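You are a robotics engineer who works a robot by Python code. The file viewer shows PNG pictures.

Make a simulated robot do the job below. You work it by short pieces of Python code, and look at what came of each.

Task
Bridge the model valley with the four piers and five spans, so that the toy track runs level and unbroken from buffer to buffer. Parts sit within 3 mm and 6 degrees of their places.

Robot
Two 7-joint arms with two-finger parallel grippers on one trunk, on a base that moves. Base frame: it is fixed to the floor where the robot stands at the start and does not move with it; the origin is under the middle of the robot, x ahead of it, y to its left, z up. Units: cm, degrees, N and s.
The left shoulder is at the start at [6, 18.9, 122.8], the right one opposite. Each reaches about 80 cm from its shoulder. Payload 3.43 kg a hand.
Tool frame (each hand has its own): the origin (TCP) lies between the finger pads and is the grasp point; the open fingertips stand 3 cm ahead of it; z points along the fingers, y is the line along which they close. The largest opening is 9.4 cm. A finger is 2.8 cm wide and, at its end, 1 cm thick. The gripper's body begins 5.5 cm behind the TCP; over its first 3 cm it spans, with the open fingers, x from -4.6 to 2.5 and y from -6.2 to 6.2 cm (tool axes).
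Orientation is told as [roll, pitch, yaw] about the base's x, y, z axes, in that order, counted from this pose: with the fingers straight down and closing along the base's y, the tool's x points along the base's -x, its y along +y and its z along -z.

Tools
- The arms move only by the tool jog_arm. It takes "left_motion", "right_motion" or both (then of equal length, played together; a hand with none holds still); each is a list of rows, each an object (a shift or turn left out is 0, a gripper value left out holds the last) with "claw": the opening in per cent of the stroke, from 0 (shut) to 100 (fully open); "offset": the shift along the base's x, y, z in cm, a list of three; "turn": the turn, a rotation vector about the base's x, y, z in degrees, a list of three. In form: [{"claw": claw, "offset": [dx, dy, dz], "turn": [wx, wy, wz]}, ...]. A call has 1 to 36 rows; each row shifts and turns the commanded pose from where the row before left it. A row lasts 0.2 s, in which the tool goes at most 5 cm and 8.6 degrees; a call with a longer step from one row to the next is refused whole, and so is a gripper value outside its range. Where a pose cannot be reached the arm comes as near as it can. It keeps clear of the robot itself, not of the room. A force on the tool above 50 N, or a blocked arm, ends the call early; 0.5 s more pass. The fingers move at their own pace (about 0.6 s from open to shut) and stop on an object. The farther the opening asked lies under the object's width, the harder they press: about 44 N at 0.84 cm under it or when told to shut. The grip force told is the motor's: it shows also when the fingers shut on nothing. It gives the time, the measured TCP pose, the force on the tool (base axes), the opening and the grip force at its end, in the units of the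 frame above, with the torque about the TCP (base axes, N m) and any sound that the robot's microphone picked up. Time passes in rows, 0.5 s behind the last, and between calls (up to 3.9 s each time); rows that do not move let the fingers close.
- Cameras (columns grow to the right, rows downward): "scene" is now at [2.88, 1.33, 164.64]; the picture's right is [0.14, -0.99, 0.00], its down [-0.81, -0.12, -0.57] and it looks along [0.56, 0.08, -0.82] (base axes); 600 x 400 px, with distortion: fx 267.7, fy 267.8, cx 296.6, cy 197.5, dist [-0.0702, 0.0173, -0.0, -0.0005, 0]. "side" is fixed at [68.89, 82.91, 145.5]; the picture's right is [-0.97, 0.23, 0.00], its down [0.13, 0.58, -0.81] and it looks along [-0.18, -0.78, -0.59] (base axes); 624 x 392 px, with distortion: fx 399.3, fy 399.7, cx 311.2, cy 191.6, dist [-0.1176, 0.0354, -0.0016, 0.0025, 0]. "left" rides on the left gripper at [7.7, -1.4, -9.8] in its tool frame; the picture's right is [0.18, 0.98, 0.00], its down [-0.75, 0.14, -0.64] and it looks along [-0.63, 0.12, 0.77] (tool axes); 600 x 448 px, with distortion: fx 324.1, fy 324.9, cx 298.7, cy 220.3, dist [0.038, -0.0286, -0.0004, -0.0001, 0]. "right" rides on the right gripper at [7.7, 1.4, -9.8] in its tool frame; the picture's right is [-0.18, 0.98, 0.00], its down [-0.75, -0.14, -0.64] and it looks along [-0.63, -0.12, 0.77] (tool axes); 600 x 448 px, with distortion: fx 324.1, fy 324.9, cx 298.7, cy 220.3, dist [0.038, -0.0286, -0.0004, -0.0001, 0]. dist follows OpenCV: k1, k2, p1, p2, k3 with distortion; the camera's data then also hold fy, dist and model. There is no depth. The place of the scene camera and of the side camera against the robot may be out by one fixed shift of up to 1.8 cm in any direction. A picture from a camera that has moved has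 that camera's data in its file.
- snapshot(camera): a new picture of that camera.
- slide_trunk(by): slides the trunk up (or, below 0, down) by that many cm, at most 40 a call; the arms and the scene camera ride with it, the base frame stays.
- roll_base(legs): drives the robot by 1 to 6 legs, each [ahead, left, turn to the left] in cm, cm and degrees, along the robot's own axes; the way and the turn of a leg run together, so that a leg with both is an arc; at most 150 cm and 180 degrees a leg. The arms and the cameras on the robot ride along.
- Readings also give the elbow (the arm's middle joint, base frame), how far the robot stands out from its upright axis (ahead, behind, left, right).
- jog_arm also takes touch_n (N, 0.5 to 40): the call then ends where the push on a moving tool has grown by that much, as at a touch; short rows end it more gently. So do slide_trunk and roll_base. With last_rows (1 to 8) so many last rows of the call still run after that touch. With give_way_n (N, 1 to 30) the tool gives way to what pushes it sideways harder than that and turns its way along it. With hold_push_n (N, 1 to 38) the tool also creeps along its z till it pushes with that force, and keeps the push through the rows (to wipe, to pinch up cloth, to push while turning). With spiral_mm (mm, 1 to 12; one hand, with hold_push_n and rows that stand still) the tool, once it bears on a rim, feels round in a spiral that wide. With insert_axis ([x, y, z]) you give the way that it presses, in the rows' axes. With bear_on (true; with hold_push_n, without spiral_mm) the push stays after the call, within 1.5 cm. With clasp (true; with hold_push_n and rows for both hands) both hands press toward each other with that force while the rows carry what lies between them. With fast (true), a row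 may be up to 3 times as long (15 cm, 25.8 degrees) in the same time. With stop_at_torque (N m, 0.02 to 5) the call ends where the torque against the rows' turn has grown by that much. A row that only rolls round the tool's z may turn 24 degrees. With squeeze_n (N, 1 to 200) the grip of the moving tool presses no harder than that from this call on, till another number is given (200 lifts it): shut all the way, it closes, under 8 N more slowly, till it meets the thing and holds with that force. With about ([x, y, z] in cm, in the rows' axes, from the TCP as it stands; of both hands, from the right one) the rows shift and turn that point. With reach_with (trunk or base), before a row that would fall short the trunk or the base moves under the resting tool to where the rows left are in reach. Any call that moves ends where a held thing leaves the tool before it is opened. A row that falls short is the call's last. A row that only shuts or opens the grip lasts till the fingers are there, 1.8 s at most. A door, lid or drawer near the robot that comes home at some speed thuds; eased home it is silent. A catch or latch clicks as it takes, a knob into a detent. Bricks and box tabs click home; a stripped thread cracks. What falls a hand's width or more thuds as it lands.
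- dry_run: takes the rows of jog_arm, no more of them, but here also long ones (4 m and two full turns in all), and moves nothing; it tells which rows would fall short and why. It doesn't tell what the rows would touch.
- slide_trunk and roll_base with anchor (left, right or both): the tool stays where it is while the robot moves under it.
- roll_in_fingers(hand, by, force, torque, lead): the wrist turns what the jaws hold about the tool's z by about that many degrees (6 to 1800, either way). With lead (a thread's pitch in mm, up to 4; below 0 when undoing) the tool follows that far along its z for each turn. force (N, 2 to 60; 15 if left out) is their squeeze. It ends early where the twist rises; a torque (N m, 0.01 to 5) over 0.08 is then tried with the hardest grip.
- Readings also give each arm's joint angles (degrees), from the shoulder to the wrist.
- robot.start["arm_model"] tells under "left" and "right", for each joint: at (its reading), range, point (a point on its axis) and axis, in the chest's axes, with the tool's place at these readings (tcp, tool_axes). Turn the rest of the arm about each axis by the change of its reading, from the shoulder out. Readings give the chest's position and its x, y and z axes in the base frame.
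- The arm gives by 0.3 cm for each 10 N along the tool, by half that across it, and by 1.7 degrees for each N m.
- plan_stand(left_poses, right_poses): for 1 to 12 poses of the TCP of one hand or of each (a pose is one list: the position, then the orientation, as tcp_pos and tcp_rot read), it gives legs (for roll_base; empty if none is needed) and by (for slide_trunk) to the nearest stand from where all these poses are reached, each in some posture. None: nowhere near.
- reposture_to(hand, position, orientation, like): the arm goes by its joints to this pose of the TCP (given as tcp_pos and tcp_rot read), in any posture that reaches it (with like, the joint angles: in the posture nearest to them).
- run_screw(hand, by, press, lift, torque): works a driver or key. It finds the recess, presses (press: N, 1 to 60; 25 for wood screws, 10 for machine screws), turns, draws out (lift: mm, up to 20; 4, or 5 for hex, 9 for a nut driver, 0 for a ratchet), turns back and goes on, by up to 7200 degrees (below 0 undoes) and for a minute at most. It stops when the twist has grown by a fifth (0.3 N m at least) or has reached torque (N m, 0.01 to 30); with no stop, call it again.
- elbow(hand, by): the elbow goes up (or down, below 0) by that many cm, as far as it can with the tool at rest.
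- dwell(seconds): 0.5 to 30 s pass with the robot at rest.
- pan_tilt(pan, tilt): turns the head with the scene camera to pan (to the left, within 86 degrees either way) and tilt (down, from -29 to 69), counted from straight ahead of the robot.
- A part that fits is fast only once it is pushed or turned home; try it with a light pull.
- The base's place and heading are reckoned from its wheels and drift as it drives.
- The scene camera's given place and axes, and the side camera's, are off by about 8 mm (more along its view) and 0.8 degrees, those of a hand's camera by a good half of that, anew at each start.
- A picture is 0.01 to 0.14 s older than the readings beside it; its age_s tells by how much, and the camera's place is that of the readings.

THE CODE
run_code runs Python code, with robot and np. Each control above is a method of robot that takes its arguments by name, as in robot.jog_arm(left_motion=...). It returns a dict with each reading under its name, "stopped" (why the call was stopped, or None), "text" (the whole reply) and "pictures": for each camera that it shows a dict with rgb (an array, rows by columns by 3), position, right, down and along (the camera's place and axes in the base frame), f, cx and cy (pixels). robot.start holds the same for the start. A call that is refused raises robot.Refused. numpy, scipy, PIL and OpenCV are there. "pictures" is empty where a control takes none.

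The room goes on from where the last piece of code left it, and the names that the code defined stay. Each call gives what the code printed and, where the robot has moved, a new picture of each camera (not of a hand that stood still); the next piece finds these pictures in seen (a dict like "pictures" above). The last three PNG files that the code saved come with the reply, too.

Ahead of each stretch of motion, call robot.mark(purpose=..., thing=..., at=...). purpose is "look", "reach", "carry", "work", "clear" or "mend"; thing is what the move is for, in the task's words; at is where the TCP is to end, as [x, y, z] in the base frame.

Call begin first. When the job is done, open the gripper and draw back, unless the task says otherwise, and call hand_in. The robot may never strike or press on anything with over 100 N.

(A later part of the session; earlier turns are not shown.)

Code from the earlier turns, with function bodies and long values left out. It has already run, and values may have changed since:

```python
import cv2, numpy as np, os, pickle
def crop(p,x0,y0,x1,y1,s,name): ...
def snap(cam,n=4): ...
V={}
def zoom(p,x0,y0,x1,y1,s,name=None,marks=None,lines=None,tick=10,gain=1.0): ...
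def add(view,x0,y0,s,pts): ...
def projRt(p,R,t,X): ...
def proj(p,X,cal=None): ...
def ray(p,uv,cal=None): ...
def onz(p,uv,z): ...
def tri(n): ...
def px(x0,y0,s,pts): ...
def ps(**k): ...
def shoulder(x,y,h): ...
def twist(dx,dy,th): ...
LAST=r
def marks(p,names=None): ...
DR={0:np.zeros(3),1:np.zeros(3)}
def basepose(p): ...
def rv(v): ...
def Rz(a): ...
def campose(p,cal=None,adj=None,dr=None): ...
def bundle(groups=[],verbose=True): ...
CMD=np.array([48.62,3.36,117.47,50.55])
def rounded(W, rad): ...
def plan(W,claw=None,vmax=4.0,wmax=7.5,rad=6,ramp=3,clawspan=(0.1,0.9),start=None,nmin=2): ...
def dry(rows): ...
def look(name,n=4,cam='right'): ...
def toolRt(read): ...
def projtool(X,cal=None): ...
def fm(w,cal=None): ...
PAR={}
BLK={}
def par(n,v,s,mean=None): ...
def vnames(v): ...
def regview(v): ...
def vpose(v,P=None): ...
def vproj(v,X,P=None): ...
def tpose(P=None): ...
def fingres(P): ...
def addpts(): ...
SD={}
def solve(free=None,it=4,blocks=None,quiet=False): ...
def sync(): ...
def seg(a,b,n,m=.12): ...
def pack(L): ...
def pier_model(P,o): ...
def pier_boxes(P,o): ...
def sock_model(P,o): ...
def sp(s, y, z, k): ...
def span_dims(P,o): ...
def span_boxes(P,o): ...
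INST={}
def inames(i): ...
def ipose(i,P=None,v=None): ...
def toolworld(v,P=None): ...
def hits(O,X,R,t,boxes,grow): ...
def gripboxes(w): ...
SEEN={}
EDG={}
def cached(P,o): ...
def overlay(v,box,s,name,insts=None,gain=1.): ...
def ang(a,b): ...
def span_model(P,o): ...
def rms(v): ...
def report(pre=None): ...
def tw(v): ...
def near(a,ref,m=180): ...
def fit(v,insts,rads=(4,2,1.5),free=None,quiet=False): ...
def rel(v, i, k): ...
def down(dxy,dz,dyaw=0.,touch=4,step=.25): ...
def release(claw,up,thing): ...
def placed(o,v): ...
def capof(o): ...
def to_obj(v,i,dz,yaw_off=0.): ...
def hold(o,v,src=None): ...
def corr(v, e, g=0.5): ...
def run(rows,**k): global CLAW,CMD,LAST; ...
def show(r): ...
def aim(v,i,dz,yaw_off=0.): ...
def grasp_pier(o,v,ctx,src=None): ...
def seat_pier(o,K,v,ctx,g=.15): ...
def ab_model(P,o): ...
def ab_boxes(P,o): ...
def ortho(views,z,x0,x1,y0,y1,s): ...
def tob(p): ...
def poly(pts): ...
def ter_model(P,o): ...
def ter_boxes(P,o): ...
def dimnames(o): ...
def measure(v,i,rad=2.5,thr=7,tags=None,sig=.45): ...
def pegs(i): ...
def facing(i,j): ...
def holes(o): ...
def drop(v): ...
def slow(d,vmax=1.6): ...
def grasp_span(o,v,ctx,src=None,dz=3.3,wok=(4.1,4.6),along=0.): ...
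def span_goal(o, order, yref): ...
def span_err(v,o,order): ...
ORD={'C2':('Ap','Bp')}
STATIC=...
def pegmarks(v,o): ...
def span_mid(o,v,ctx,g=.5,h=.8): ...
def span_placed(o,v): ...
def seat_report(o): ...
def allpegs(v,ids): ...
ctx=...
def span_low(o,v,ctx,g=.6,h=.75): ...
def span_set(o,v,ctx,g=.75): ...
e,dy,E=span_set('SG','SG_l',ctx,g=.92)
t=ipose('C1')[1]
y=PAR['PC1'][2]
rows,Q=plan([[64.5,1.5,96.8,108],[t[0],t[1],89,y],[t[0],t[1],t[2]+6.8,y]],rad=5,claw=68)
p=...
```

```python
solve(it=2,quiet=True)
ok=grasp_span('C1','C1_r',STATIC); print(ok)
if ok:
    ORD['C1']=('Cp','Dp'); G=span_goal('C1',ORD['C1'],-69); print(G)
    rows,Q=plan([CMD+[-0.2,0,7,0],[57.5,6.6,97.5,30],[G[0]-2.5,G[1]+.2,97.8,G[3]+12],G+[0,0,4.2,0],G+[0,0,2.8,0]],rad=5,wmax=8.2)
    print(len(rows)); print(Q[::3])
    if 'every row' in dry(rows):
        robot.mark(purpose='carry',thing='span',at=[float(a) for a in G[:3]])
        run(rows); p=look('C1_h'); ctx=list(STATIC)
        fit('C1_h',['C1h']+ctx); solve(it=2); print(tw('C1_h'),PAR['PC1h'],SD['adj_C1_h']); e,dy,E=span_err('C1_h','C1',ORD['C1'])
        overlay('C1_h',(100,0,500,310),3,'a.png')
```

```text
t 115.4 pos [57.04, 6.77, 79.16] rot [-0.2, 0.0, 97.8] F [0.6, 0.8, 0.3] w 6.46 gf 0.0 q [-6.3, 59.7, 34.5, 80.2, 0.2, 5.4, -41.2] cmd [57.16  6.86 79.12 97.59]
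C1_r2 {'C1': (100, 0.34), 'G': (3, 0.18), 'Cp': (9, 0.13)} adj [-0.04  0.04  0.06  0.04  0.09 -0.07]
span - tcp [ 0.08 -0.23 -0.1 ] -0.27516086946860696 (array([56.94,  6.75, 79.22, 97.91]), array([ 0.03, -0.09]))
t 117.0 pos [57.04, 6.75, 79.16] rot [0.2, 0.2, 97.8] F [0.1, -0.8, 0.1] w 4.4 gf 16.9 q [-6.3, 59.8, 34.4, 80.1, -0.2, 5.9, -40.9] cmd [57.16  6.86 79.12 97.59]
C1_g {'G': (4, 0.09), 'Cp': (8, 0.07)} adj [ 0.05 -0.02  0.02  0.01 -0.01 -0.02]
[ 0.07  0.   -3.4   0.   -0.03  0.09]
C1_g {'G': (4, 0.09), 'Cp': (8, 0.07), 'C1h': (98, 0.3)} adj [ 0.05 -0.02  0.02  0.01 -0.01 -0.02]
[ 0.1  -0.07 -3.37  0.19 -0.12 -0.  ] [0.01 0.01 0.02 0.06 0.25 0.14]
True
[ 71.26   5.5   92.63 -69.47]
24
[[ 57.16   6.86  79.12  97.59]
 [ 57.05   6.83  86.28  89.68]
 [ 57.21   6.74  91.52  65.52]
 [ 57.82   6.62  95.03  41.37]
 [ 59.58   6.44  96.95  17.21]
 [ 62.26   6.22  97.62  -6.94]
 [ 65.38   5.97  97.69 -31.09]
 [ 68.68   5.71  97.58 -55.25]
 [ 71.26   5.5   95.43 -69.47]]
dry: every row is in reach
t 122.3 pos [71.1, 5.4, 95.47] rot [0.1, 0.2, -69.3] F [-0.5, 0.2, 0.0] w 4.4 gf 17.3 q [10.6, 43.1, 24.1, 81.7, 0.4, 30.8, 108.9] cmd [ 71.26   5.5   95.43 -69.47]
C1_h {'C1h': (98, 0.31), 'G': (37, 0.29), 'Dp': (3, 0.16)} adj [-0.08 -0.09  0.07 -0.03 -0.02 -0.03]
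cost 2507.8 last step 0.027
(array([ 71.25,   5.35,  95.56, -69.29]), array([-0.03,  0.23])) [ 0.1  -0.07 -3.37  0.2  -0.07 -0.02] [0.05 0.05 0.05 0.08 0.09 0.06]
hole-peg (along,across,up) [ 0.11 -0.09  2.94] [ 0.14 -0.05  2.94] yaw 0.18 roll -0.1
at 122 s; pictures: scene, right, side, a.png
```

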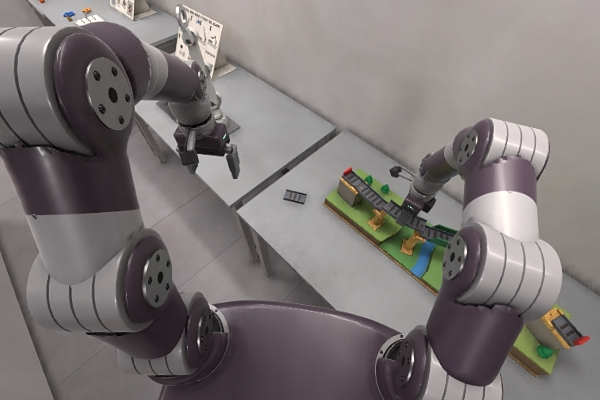

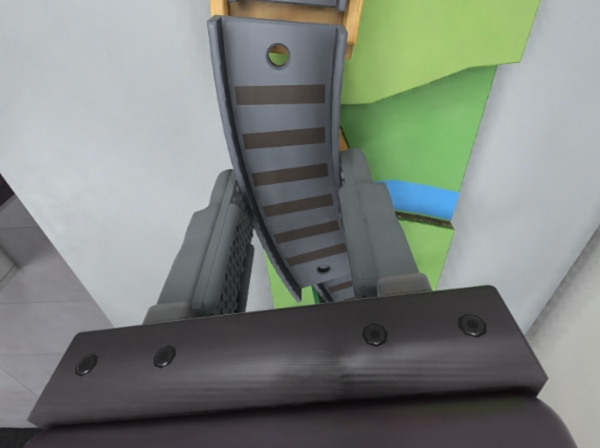

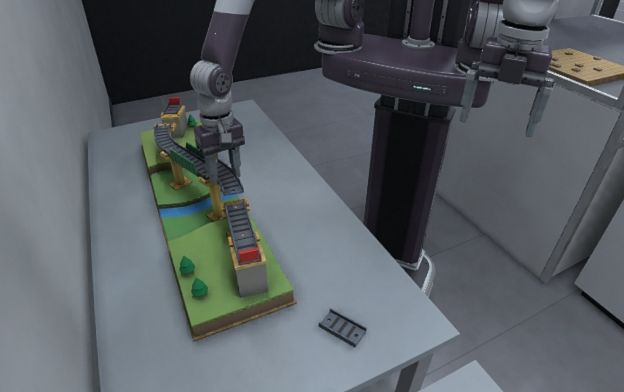

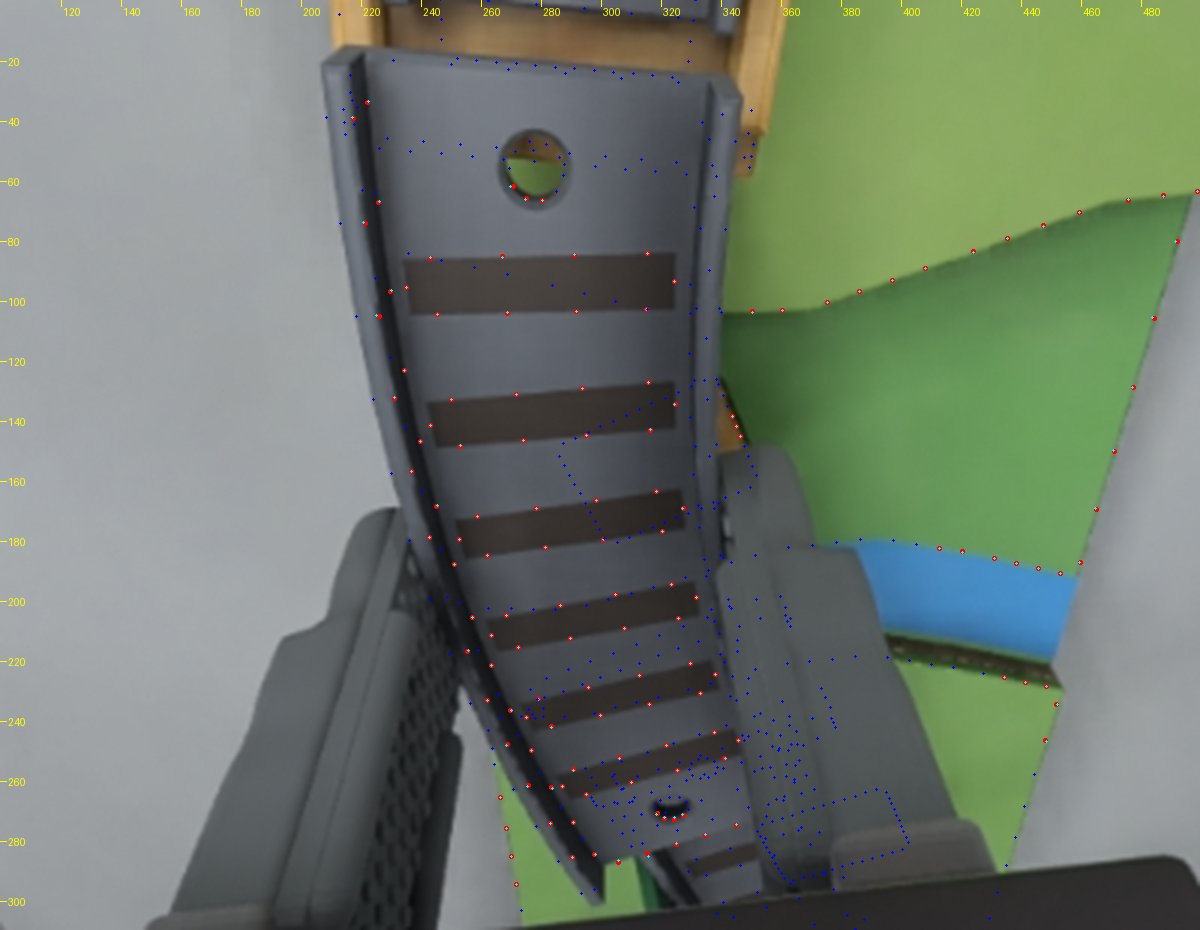

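```python
e,dy,E=span_mid('C1','C1_h',ctx,g=.55,h=1.5)
def endgaps(v,o,nb):
    R,t=ipose(o+'h',PAR,v); Lh,k,_=span_dims(PAR,o); out=[]
    for s,n in zip((-1,1),nb):
        X,T,N=sp([s*Lh],0,0,k); X=X[0]@R.T+t; T=s*T[0]@R.T; Rn,tn=ipose(n)
        if n in 'LR': Y=tn+Rn@[0,-PAR['dab'][2],0]
        else:
            Ln,kn,_=span_dims(PAR,INST[n][0]); Y=sp([-Ln,Ln],0,0,kn)[0]@Rn.T+tn; Y=Y[np.argmin(np.linalg.norm(Y-X,axis=1))]
        out.append(round(float((Y-X)[:2]@T[:2]),2))
    print('end gaps',out); return out
endgaps('C1_h2','C1',('S2p','SGp'))
zoom(V['C1_h2'],170,0,400,310,3,'a.png',lines=allpegs('C1_h2',['Cp','Dp']),gain=1.3)
if np.abs(E[:,:2]).max()<.11:
    e,dy,E=span_set('C1','C1_h2',ctx,g=.85)
    zoom(V['C1_s'],170,0,400,310,4,'b.png',lines=allpegs('C1_s',['Cp','Dp']),gain=1.3)
```

```text
hole-peg (along,across,up) [ 0.11 -0.09  2.94] [ 0.14 -0.05  2.94] yaw 0.18 roll -0.1
t 123.6 pos [71.23, 5.57, 94.09] rot [0.1, 0.1, -69.9] F [-0.9, -0.3, -0.6] w 4.4 gf 16.9 q [10.4, 45.4, 24.3, 80.2, 0.4, 29.9, 109.6] cmd [ 71.28   5.57  94.06 -69.66]
C1_h2 {'C1h': (98, 0.24), 'G': (37, 0.32), 'S2p': (3, 0.08), 'SGp': (4, 0.18)} adj [-0.18 -0.05  0.05  0.    0.1   0.05]
(array([ 71.3 ,   5.54,  94.08, -69.7 ]), array([-0.02,  0.18])) [ 0.1  -0.07 -3.37  0.19 -0.06  0.02] [0.04 0.04 0.04 0.07 0.07 0.06]
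hole-peg (along,across,up) [-0.04  0.05  1.45] [-0.02  0.    1.45] yaw -0.24 roll -0.08
end gaps [0.12, 0.18]
hole-peg (along,across,up) [-0.04  0.05  1.45] [-0.02  0.    1.45] yaw -0.24 roll -0.08
t 126.1 pos [71.2, 5.55, 92.59] rot [0.1, 0.1, -69.9] F [1.0, -0.2, 1.0] w 4.4 gf 17.0 q [10.5, 47.3, 24.8, 79.1, 0.3, 28.6, 109.5] cmd [ 71.27   5.53  92.59 -69.66]
  > stopped in row 10 (right hand): the force on the tool changed by as much as was asked; the commanded pose now lies on the row's line, as far along as the tool got
C1_s {'C1h': (99, 0.32), 'G': (37, 0.34), 'Cp': (6, 0.18), 'S2p': (7, 0.26), 'SGp': (5, 0.08)} adj [-0.08 -0.    0.01  0.04 -0.06  0.03]
(array([ 71.28,   5.46,  92.68, -69.67]), array([0.11, 0.18])) [ 0.1  -0.07 -3.37  0.18 -0.03 -0.02]
hole-peg (along,across,up) [0.02 0.01 0.05] [ 0.05 -0.03  0.06] yaw -0.2 roll 0.08
at 126 s; pictures: scene, right, side, a.png, b.png
```

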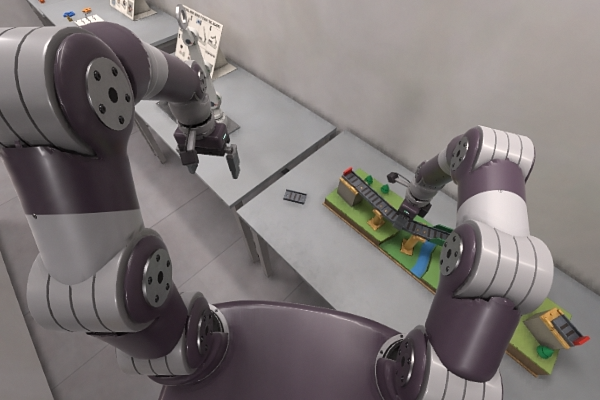

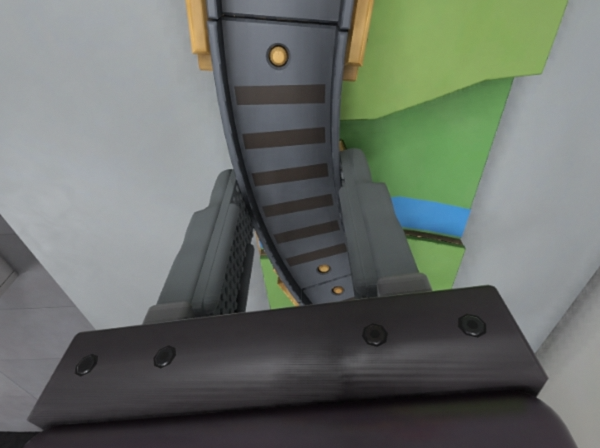

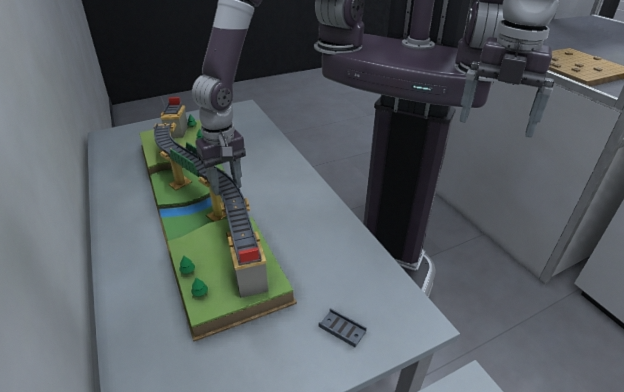

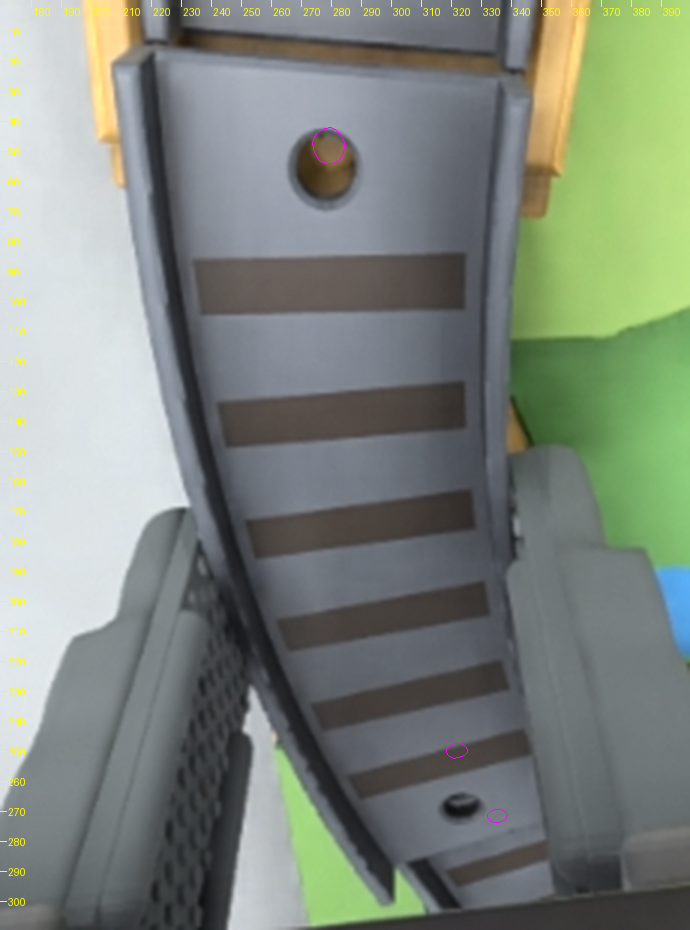

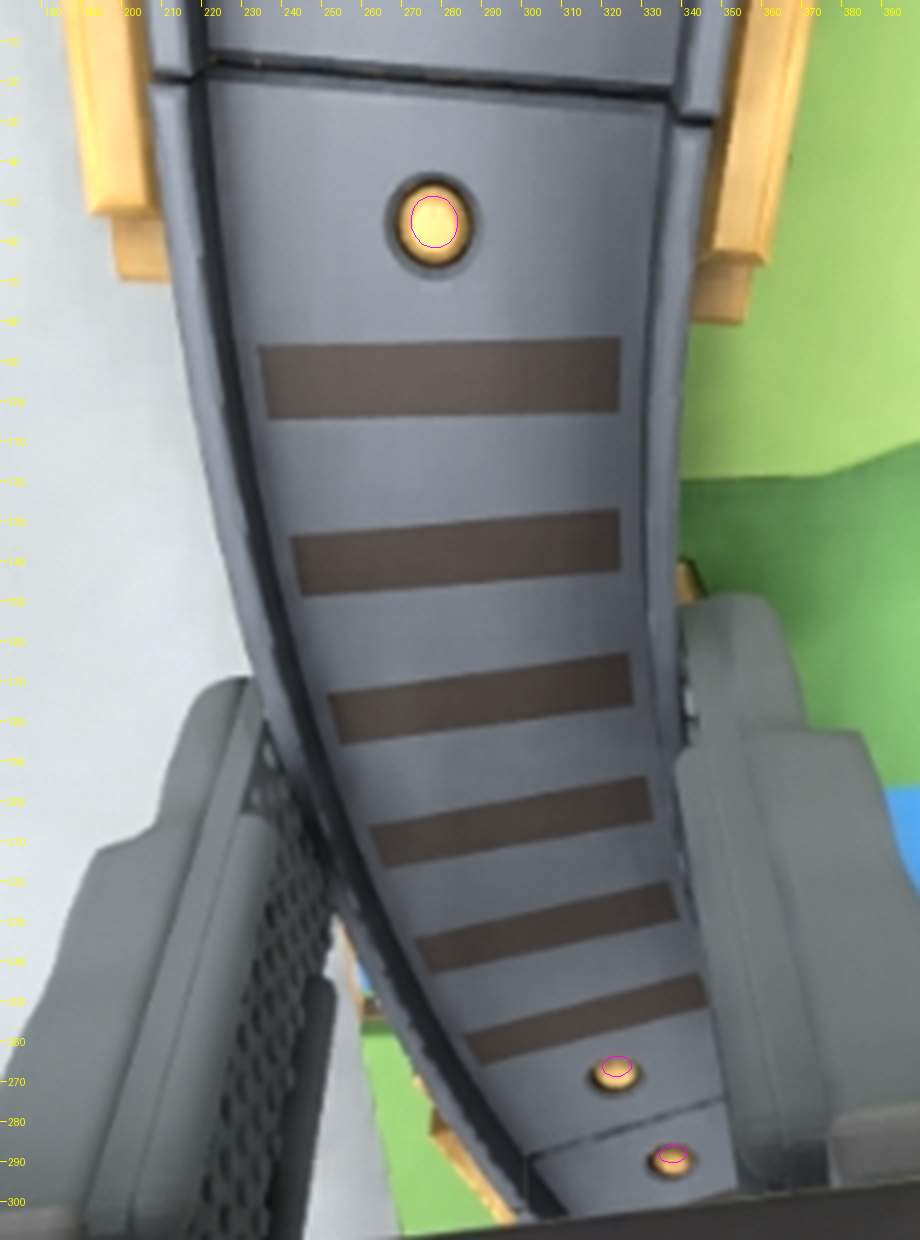

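```python
span_placed('C1','C1_s'); STATIC.append('C1p')
release(68,4.2,'span'); look('C1_c'); fit('C1_c',STATIC,free=['PC1p']); solve(it=2); print(PAR['PC1p']); 
for o in('C1','S2','SG','C2'): seat_report(o)
print(PAR['PS1'],PAR['LS1'])
rb=np.array([19.13,-15.78,0])
for z in(18,25): print('base edge in robot frame',(onz(V['rC'],[(397,70),(405,85),(430,88),(500,45),(570,0)],z)-rb)@Rz(50.4))
for st in[(24,-4.5,50.4),(23,-6.5,58),(22,-8,65)]:
    s=shoulder(*st); print(st,s,np.hypot(*(s-[52,38.5])).round(1),np.hypot(*(s-[88,-35])).round(1),'leg',(np.array([35.5,39,0])-[st[0],st[1],0])@Rz(st[2]))
```

```text
t 127.7 pos [71.25, 5.56, 96.83] rot [0.1, 0.1, -69.9] F [0.4, 1.0, -0.2] w 6.37 gf 0.1 q [10.5, 41.3, 23.7, 82.4, 0.3, 32.4, 109.6] cmd [ 71.27   5.53  96.79 -69.66]
C1_c {'G': (38, 0.3), 'Cp': (6, 0.35), 'Dp': (22, 0.31), 'SGp': (43, 0.41), 'C1p': (90, 0.27)} adj [-0.06 -0.08  0.1  -0.03 -0.02  0.08]
cost 2668.2 last step 0.016
[ 71.25   5.37  89.3  -69.53   0.18  -0.08]
C1 hole-peg [0.01 0.01 0.05] [ 0.04 -0.03  0.05] roll 0.14
S2 hole-peg [ 0.01 -0.07  0.01] [-0.02 -0.03 -0.03] roll -0.17
SG hole-peg [ 0.01 -0.06  0.12] [0.01 0.02 0.08] roll -0.02
C2 hole-peg [0.03 0.05 0.1 ] [-0.03 -0.06  0.04] roll 0.22
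[ 51.97  38.49 133.05] [4.2  0.   1.85]
base edge in robot frame [[ 19.3   12.73  18.  ]
 [ 19.32  17.04  18.  ]
 [ 14.83  21.48  18.  ]
 [ -1.45  22.3   18.  ]
 [-15.99  22.54  18.  ]]
base edge in robot frame [[ 19.72  10.01  25.  ]
 [ 19.74  13.95  25.  ]
 [ 15.63  18.01  25.  ]
 [  0.74  18.76  25.  ]
 [-12.57  18.98  25.  ]]
(24, -4.5, 50.4) [ 42.31 -12.02] 51.4 51.1 leg [40.85 18.87  0.  ]
(23, -6.5, 58) [ 42.14 -11.53] 51.0 51.5 leg [45.21 13.51  0.  ]
(22, -8, 65) [ 41.61 -10.66] 50.2 52.4 leg [48.3   7.63  0.  ]
at 128 s; pictures: scene, right, side
```

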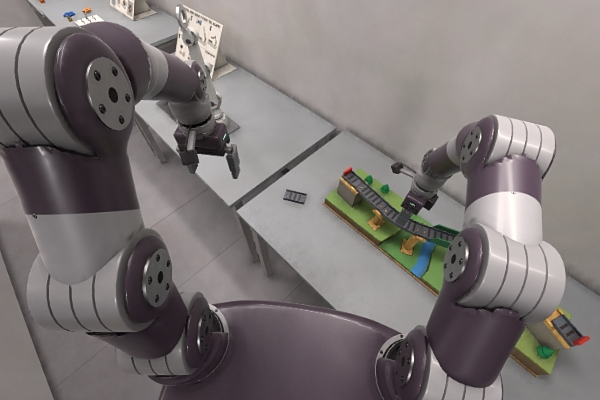

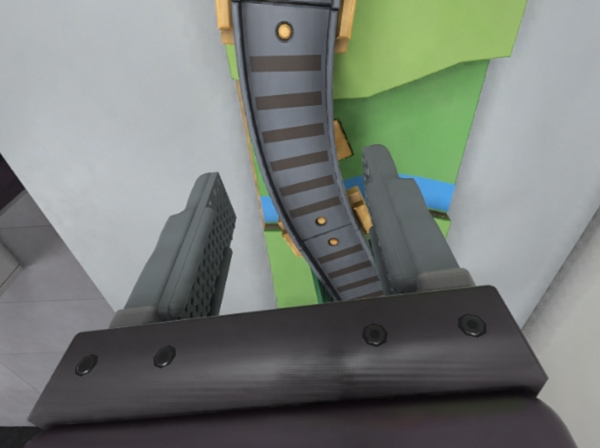

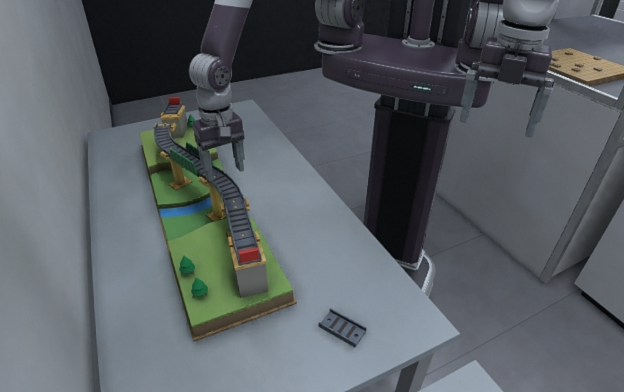

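```python
robot.mark(purpose='reach',thing='span',at=[52.0,38.5,79.1])
before=np.array(LAST['robot x, y, heading'])
r=robot.roll_base(legs=[[12.0,3.2,0.0]]); LAST=r
after=np.array(r['robot x, y, heading']); print(before,after)
dth=after[2]-before[2]; CMD[:2]=after[:2]+(Rz(dth)@np.r_[CMD[:2]-before[:2],0])[:2]; CMD[3]+=dth
show(r)
STAND=2; par('dr2',[0,0,0],[.4,.4,.5]); DR[2]=np.zeros(3)
p=look('b2'); fit('b2',STATIC,rads=(8,4,2,1.5),free=['dr2']); print(PAR['dr2'],SD['dr2'],tw('b2'))
overlay('b2',(0,0,600,310),3,'a.png')
```

```text
[ 19.13 -15.78  50.4 ] [24.45 -4.04 50.7 ]
t 129.7 pos [76.4, 16.9, 96.99] rot [0.2, 0.1, -69.8] F [-0.1, 0.4, 0.6] w 6.37 gf 0.0 q [10.5, 41.1, 23.8, 82.6, 0.3, 32.2, 109.5] cmd [ 76.48  17.54  96.79 -69.36]
b2 {'G': (49, 0.31), 'Cp': (25, 0.4), 'Dp': (29, 0.28), 'S2p': (94, 0.26), 'C1p': (14, 0.51)} adj [-0.01 -0.    0.05 -0.08  0.13 -0.  ]
[-0.1  -0.03 -0.07] [0.12 0.12 0.1 ] (array([ 76.47,  16.71,  96.95, -69.81]), array([0.02, 0.17]))
at 130 s; pictures: scene, right, left, side, a.png
```

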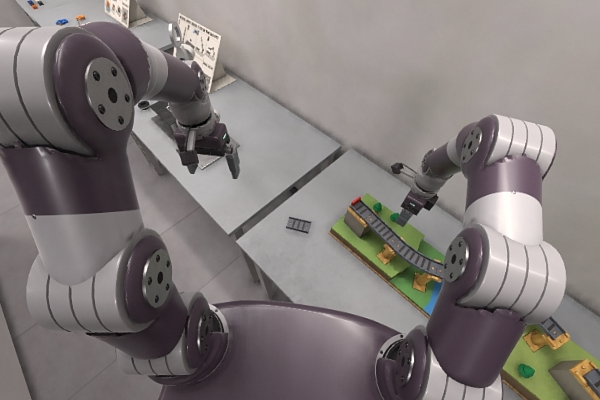

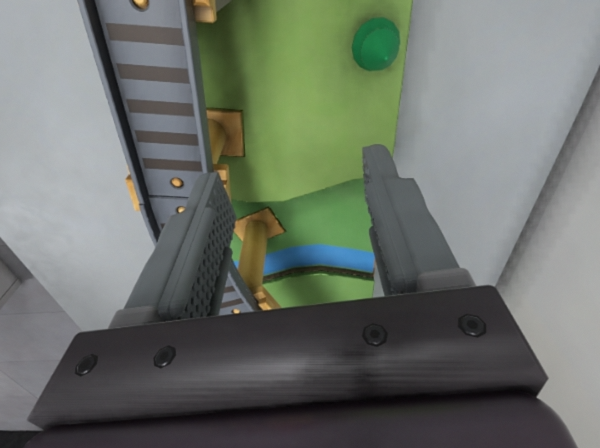

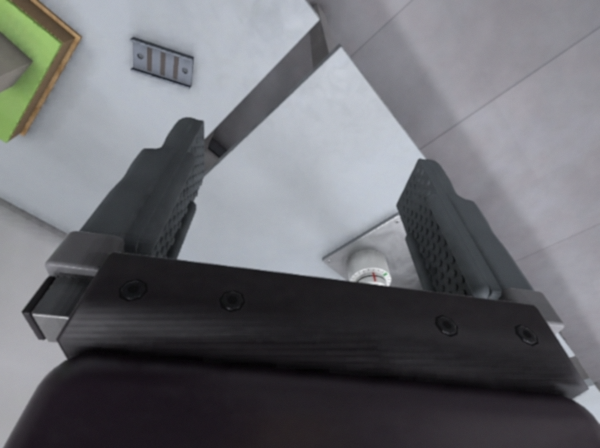

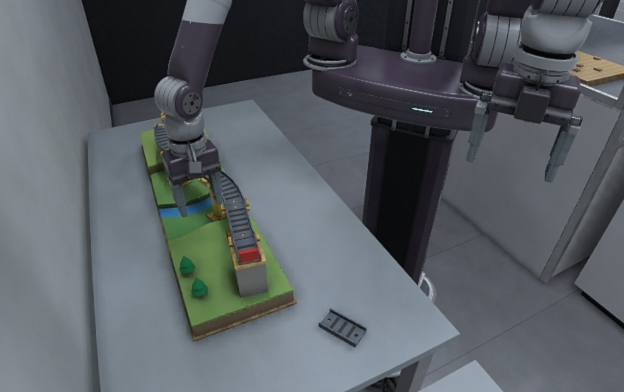

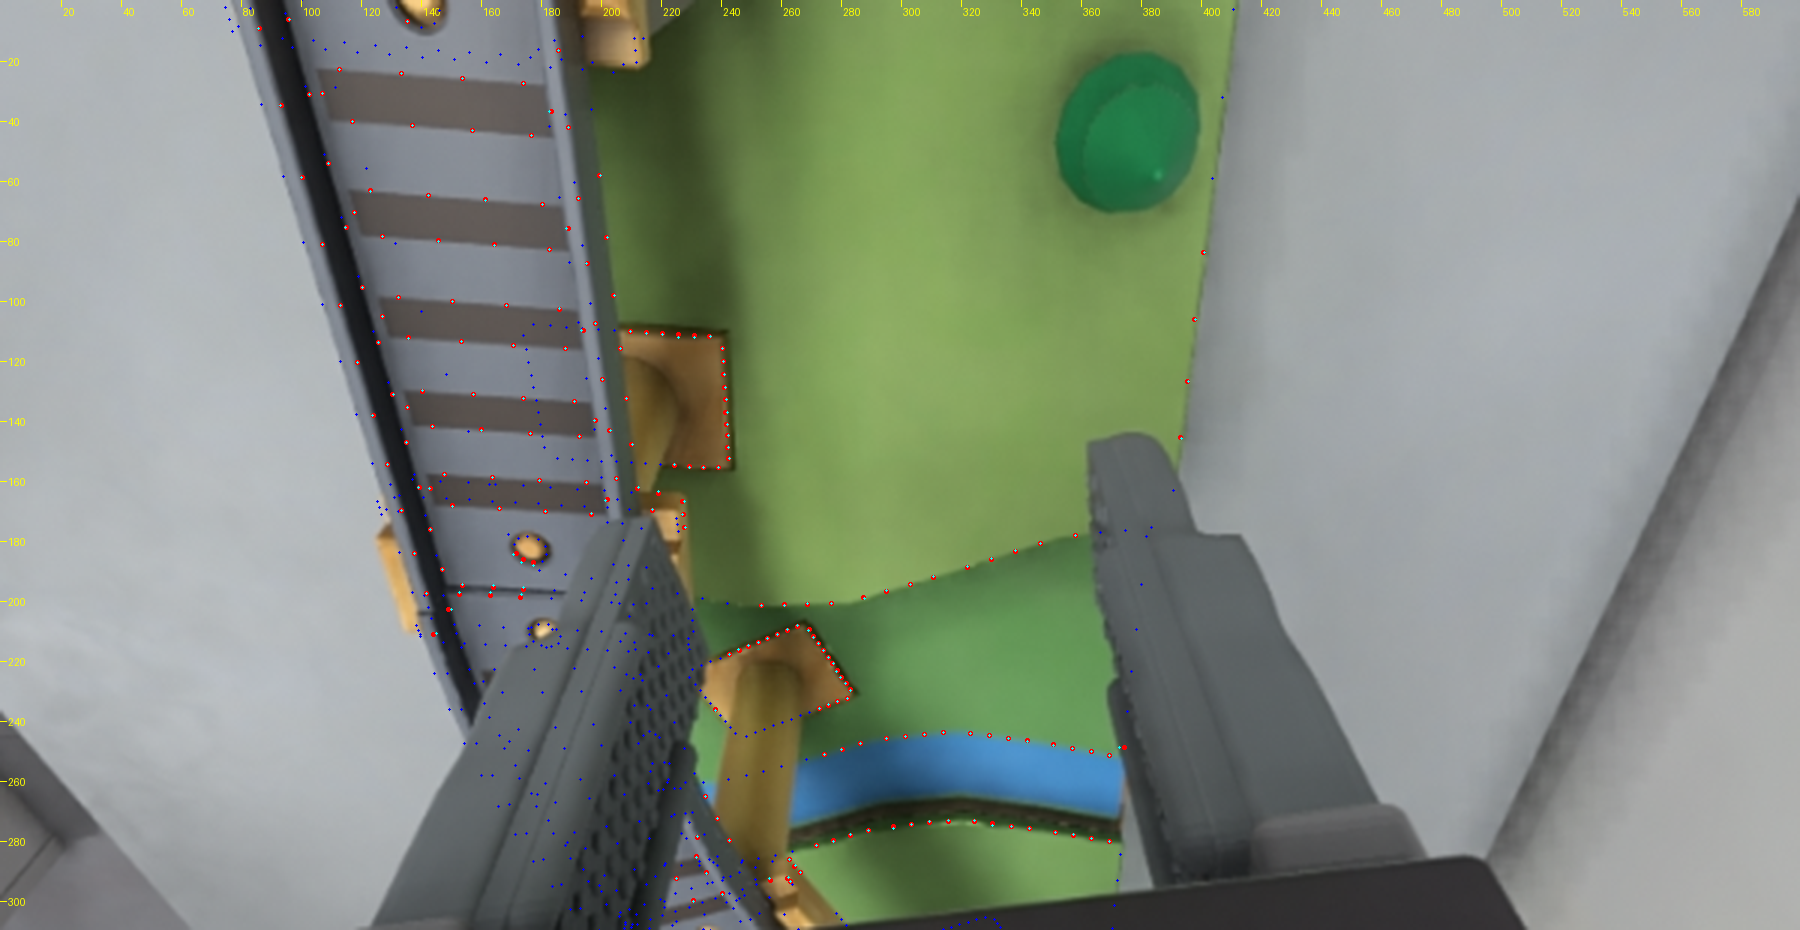

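```python
CMD[:]=[76.47,16.78,96.85,-69.65]
t=ipose('S1')[1]; y=PAR['PS1'][2]-180
rows,Q=plan([[69,22.5,98.2,-63],[57.5,33,97.5,-52],[t[0],t[1],89,y],[t[0],t[1],t[2]+6.8,y]],rad=5)
print(len(rows))
if 'every row' in dry(rows):
    run(rows); p=look('S1_r'); fit('S1_r',['S1']+STATIC,rads=(8,4,2,1.5)); solve(it=2); print(tw('S1_r'),to_obj('S1_r','S1',3.3),PAR['PS1'],PAR['LS1'],PAR['dr2'])
    overlay('S1_r',(150,0,600,310),3,'a.png')
```

```text
13
dry: every row is in reach
t 132.8 pos [51.74, 38.82, 82.58] rot [0.2, 0.2, -47.2] F [0.0, 0.5, 0.6] w 6.37 gf 0.1 q [-29.2, 77.4, 14.8, 49.5, 0.1, 37.9, 126.9] cmd [ 51.97  38.49  82.62 -46.95]
S1_r {'S1': (56, 0.39)} adj [ 0.06 -0.02  0.18 -0.08 -0.08 -0.1 ]
cost 2753.1 last step 0.04
(array([ 51.97,  38.58,  82.71, -47.18]), array([0.19, 0.12])) [-0.01 -0.09 -3.59  0.48] [ 51.96  38.48 133.3 ] [4.17 0.   1.85] [-0.08 -0.07 -0.05]
at 133 s; pictures: scene, right, side, a.png
```

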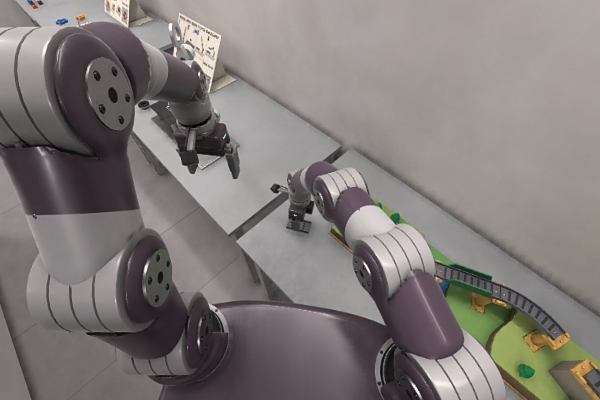

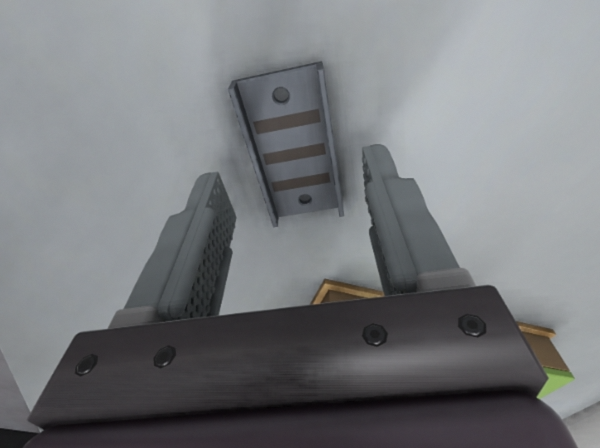

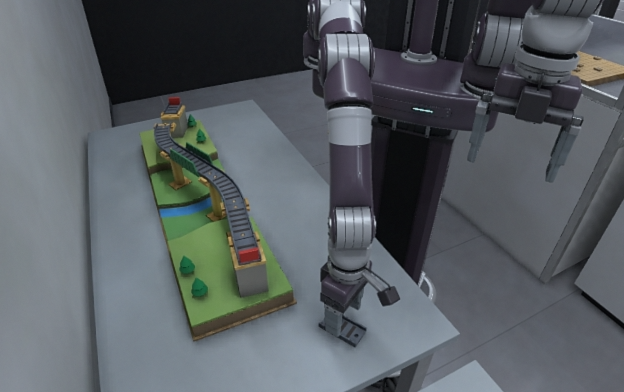

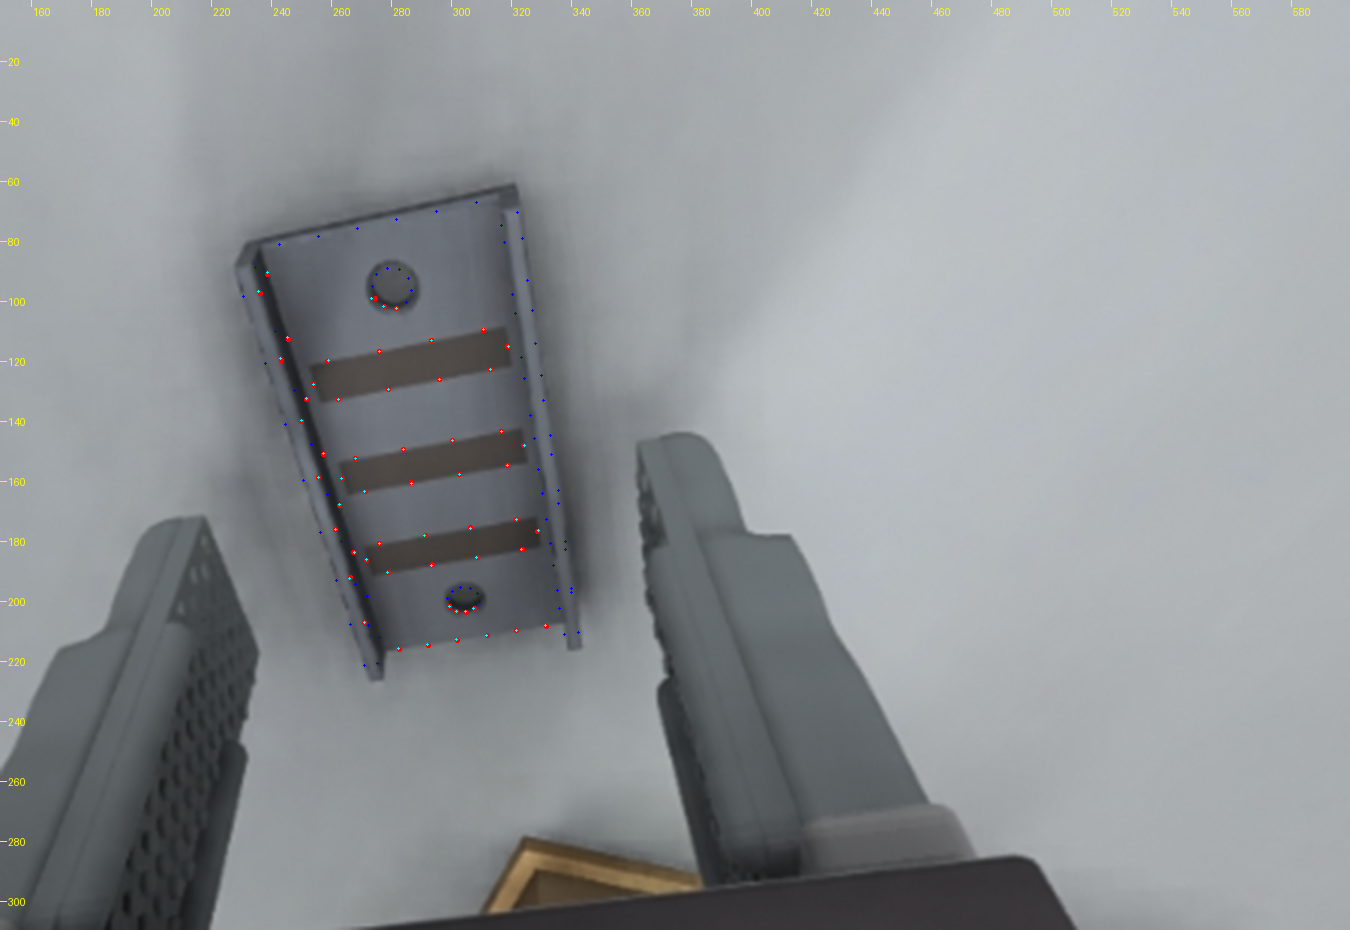

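```python
ok=grasp_span('S1','S1_r',[]); print(ok)
if ok:
    ORD['S1']=('R','Ap'); G=span_goal('S1',ORD['S1'],-99); print(G)
    rows,Q=plan([CMD+[0.1,-0.6,9,0],[58,21,98.2,-60],[73,-13,98.6,-83],G+[-1.5,2,5.3,1.5],G+[0,0,4.4,0],G+[0,0,2.8,0]],rad=5)
    print(len(rows))
    if 'every row' in dry(rows):
        robot.mark(purpose='carry',thing='span',at=[float(a) for a in G[:3]])
        run(rows); p=look('S1_h'); ctx=list(STATIC)
        fit('S1_h',['S1h']+ctx,rads=(6,3,2,1.5)); solve(it=2); print(tw('S1_h'),PAR['PS1h'],SD['adj_S1_h']); e,dy,E=span_err('S1_h','S1',ORD['S1'])
        overlay('S1_h',(60,0,560,310),3,'a.png')
```

```text
t 134.1 pos [51.84, 38.71, 79.27] rot [0.1, 0.1, -46.7] F [0.9, 0.2, 0.1] w 6.37 gf 0.1 q [-29.3, 85.0, 12.7, 43.7, 0.0, 38.3, 126.6] cmd [ 51.96  38.48  79.12 -46.73]
S1_r2 {'S1': (66, 0.54)} adj [ 0.11 -0.09 -0.05 -0.1  -0.08 -0.07]
span - tcp [ 0.07  0.05 -0.07] 0.10298984065775585 (array([ 51.87,  38.49,  79.19, -46.73]), array([0.06, 0.09]))
t 136.2 pos [51.78, 38.62, 79.15] rot [-0.1, -0.1, -46.7] F [-0.3, -0.2, 0.7] w 4.37 gf 16.7 q [-29.3, 85.2, 12.6, 43.5, -0.1, 38.7, 126.6] cmd [ 51.96  38.48  79.12 -46.73]
[   0.07    0.     -3.37 -180.     -0.06   -0.09]
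S1_g {'S1h': (65, 0.48)} adj [-0. -0.  0. -0. -0.  0.]
[  -0.01   -0.01   -3.27 -180.17    0.04    0.89] [0.02 0.01 0.04 0.12 0.34 0.25]
True
[ 87.94 -35.04  92.52 -99.6 ]
26
dry: every row is in reach
t 142.6 pos [88.09, -34.8, 95.33] rot [0.1, 0.2, -99.6] F [-0.3, -0.4, 0.0] w 4.37 gf 16.5 q [78.1, 56.2, 17.7, 61.9, 0.1, 44.2, 72.0] cmd [ 87.94 -35.04  95.32 -99.6 ]
S1_h {'S1h': (58, 0.6), 'G': (21, 0.3), 'R': (8, 0.1), 'Ap': (5, 0.53), 'C2p': (20, 0.53)} adj [-0.01 -0.14 -0.06 -0.01  0.14 -0.13]
cost 2948.1 last step 0.03
(array([ 87.99, -35.21,  95.28, -99.78]), array([-0.02,  0.17])) [  -0.01   -0.01   -3.27 -180.16    0.29    0.78] [0.08 0.07 0.03 0.07 0.06 0.07]
hole-peg (along,across,up) [-0.21 -0.08  2.68] [-0.1  -0.1   2.84] yaw -0.21 roll -0.27
at 143 s; pictures: scene, right, side, a.png
```

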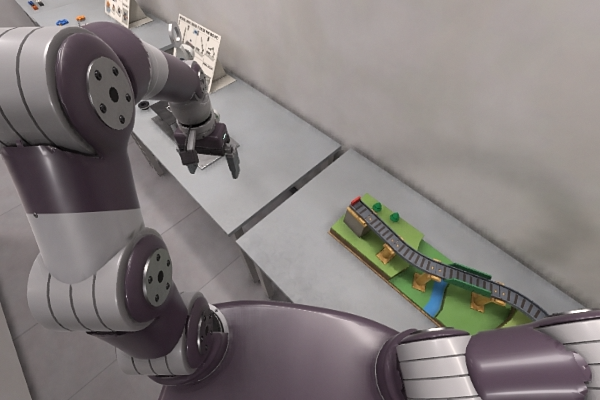

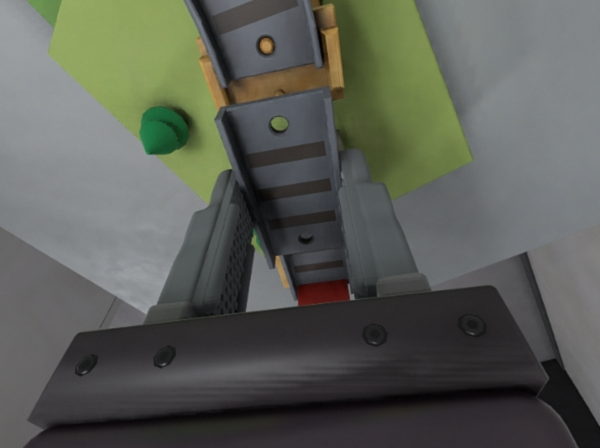

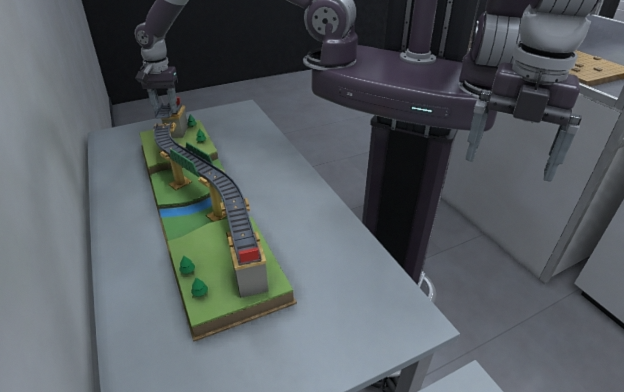

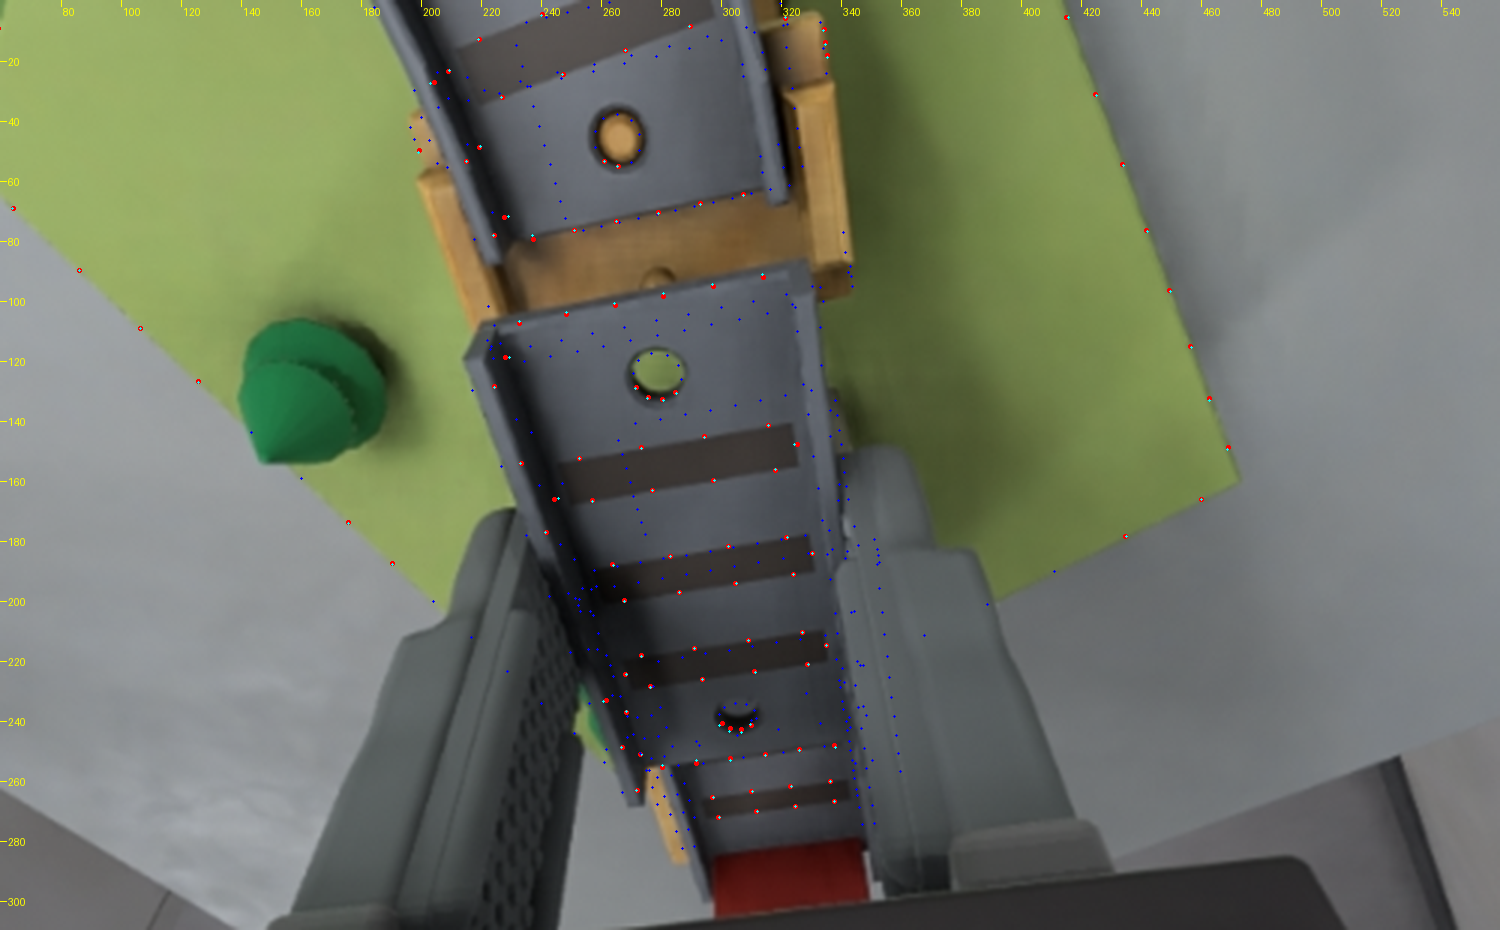

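```python
def bytag(v,i):
    r=BLK['e_%s_%s'%(v,i)][1](PAR)*.45; tg=EDG[(v,i)][3]
    print(v,i,{str(t):r[tg==t].round(1).tolist() for t in np.unique(tg)})
for k in [k for k in EDG if k[1]=='S1' and not k[0].startswith('S1_')]:
    BLK.pop('e_%s_%s'%k); EDG.pop(k); SEEN[k[0]].remove('S1')
for rad in(3,2,1.5):
    for v,i in[('S1_r','S1'),('S1_r2','S1'),('S1_g','S1h'),('S1_h','S1h')]: measure(v,i,rad)
    solve(it=2,quiet=True)
print(PAR['LS1'],PAR['PS1h'],PAR['dspan'])
for v,i in[('S1_r2','S1'),('S1_g','S1h'),('S1_h','S1h')]: bytag(v,i)
overlay('S1_g',(200,70,360,280),6,'a.png',gain=1.3)
e,dy,E=span_err('S1_h','S1',ORD['S1'])
```

```text
[4.18 0.   1.85] [  -0.02   -0.01   -3.25 -180.14    0.26    0.82] [2.18 0.28 1.36 0.5  0.35 1.7  1.01 0.33]
S1_r2 S1 {'end': [-0.9, -0.9, -0.7, -0.8, -0.9, -0.8, -0.9, -1.0, -1.0, -1.0, -1.0, -1.0], 'hole': [0.5, 0.9, 0.9, 0.5, -0.2, -0.3, -0.3, -0.7], 'railIb': [-0.6, -0.2, -0.2, -0.1, -0.0, -0.1, -0.1, -0.3], 'railIt': [0.8, 0.7, 0.3, -0.2, -0.1, 0.2, 0.1, 0.6], 'slp': [0.2, 0.2, 0.3, 0.2, 0.3, 0.4, 0.2, 0.3, 0.2, 0.3, 0.2, 0.3, 0.2, 0.2, 0.3, 0.3, 0.3, 0.2, 0.2, 0.2, 0.3, 0.4, 0.2, 0.2], 'slpE': [0.1, 0.0, -0.2, -0.1, 0.1, -0.1]}
S1_g S1h {'end': [-0.9, -0.9, -0.7, -0.7, -0.7, -0.7, -0.8, -0.8, -0.7, -0.6, -0.5, -0.4], 'hole': [0.1, 0.4, 0.7, 0.7, -0.6, -0.4, -0.4, -0.6], 'railIb': [-0.5, -0.3, -0.4, -0.5, -0.3, -0.1, -0.3, -0.2], 'railIt': [0.6, -0.2, -0.1, -0.6, -0.5, -0.1, -0.4], 'slp': [0.0, 0.1, 0.3, 0.3, -0.0, 0.2, 0.1, 0.3, -0.0, 0.2, 0.1, 0.3, 0.0, 0.0, 0.3, 0.2, 0.1, 0.1, 0.2, 0.3, 0.1, 0.3, 0.4, 0.4], 'slpE': [0.3, -0.1, 0.3, -0.0, 0.7, -0.3]}
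S1_h S1h {'end': [0.5, 0.0, 0.5, 0.6, -0.9, -0.8, -0.8, -0.8, -0.8, -0.6, -0.7, -0.4], 'hole': [-1.3, -0.9, -0.7, 0.6, -0.5, -0.4, -0.4, -0.5], 'railIb': [-0.3, -0.2, -1.5], 'railIt': [0.6, 0.4, 0.8, 0.0, 0.3, 0.1], 'slp': [-0.1, 0.1, 0.2, 0.2, -0.0, 0.2, -0.0, 0.3, -0.1, 0.1, 0.1, 0.2, -0.2, -0.1, 0.2, 0.3, -0.0, 0.1, 0.1, 0.3, 0.0, 0.2, 0.2, 0.3], 'slpE': [0.3, -0.1, 0.3, 0.7]}
hole-peg (along,across,up) [-0.19 -0.08  2.69] [-0.09 -0.1   2.85] yaw -0.22 roll -0.24
at 143 s; pictures: a.png
```

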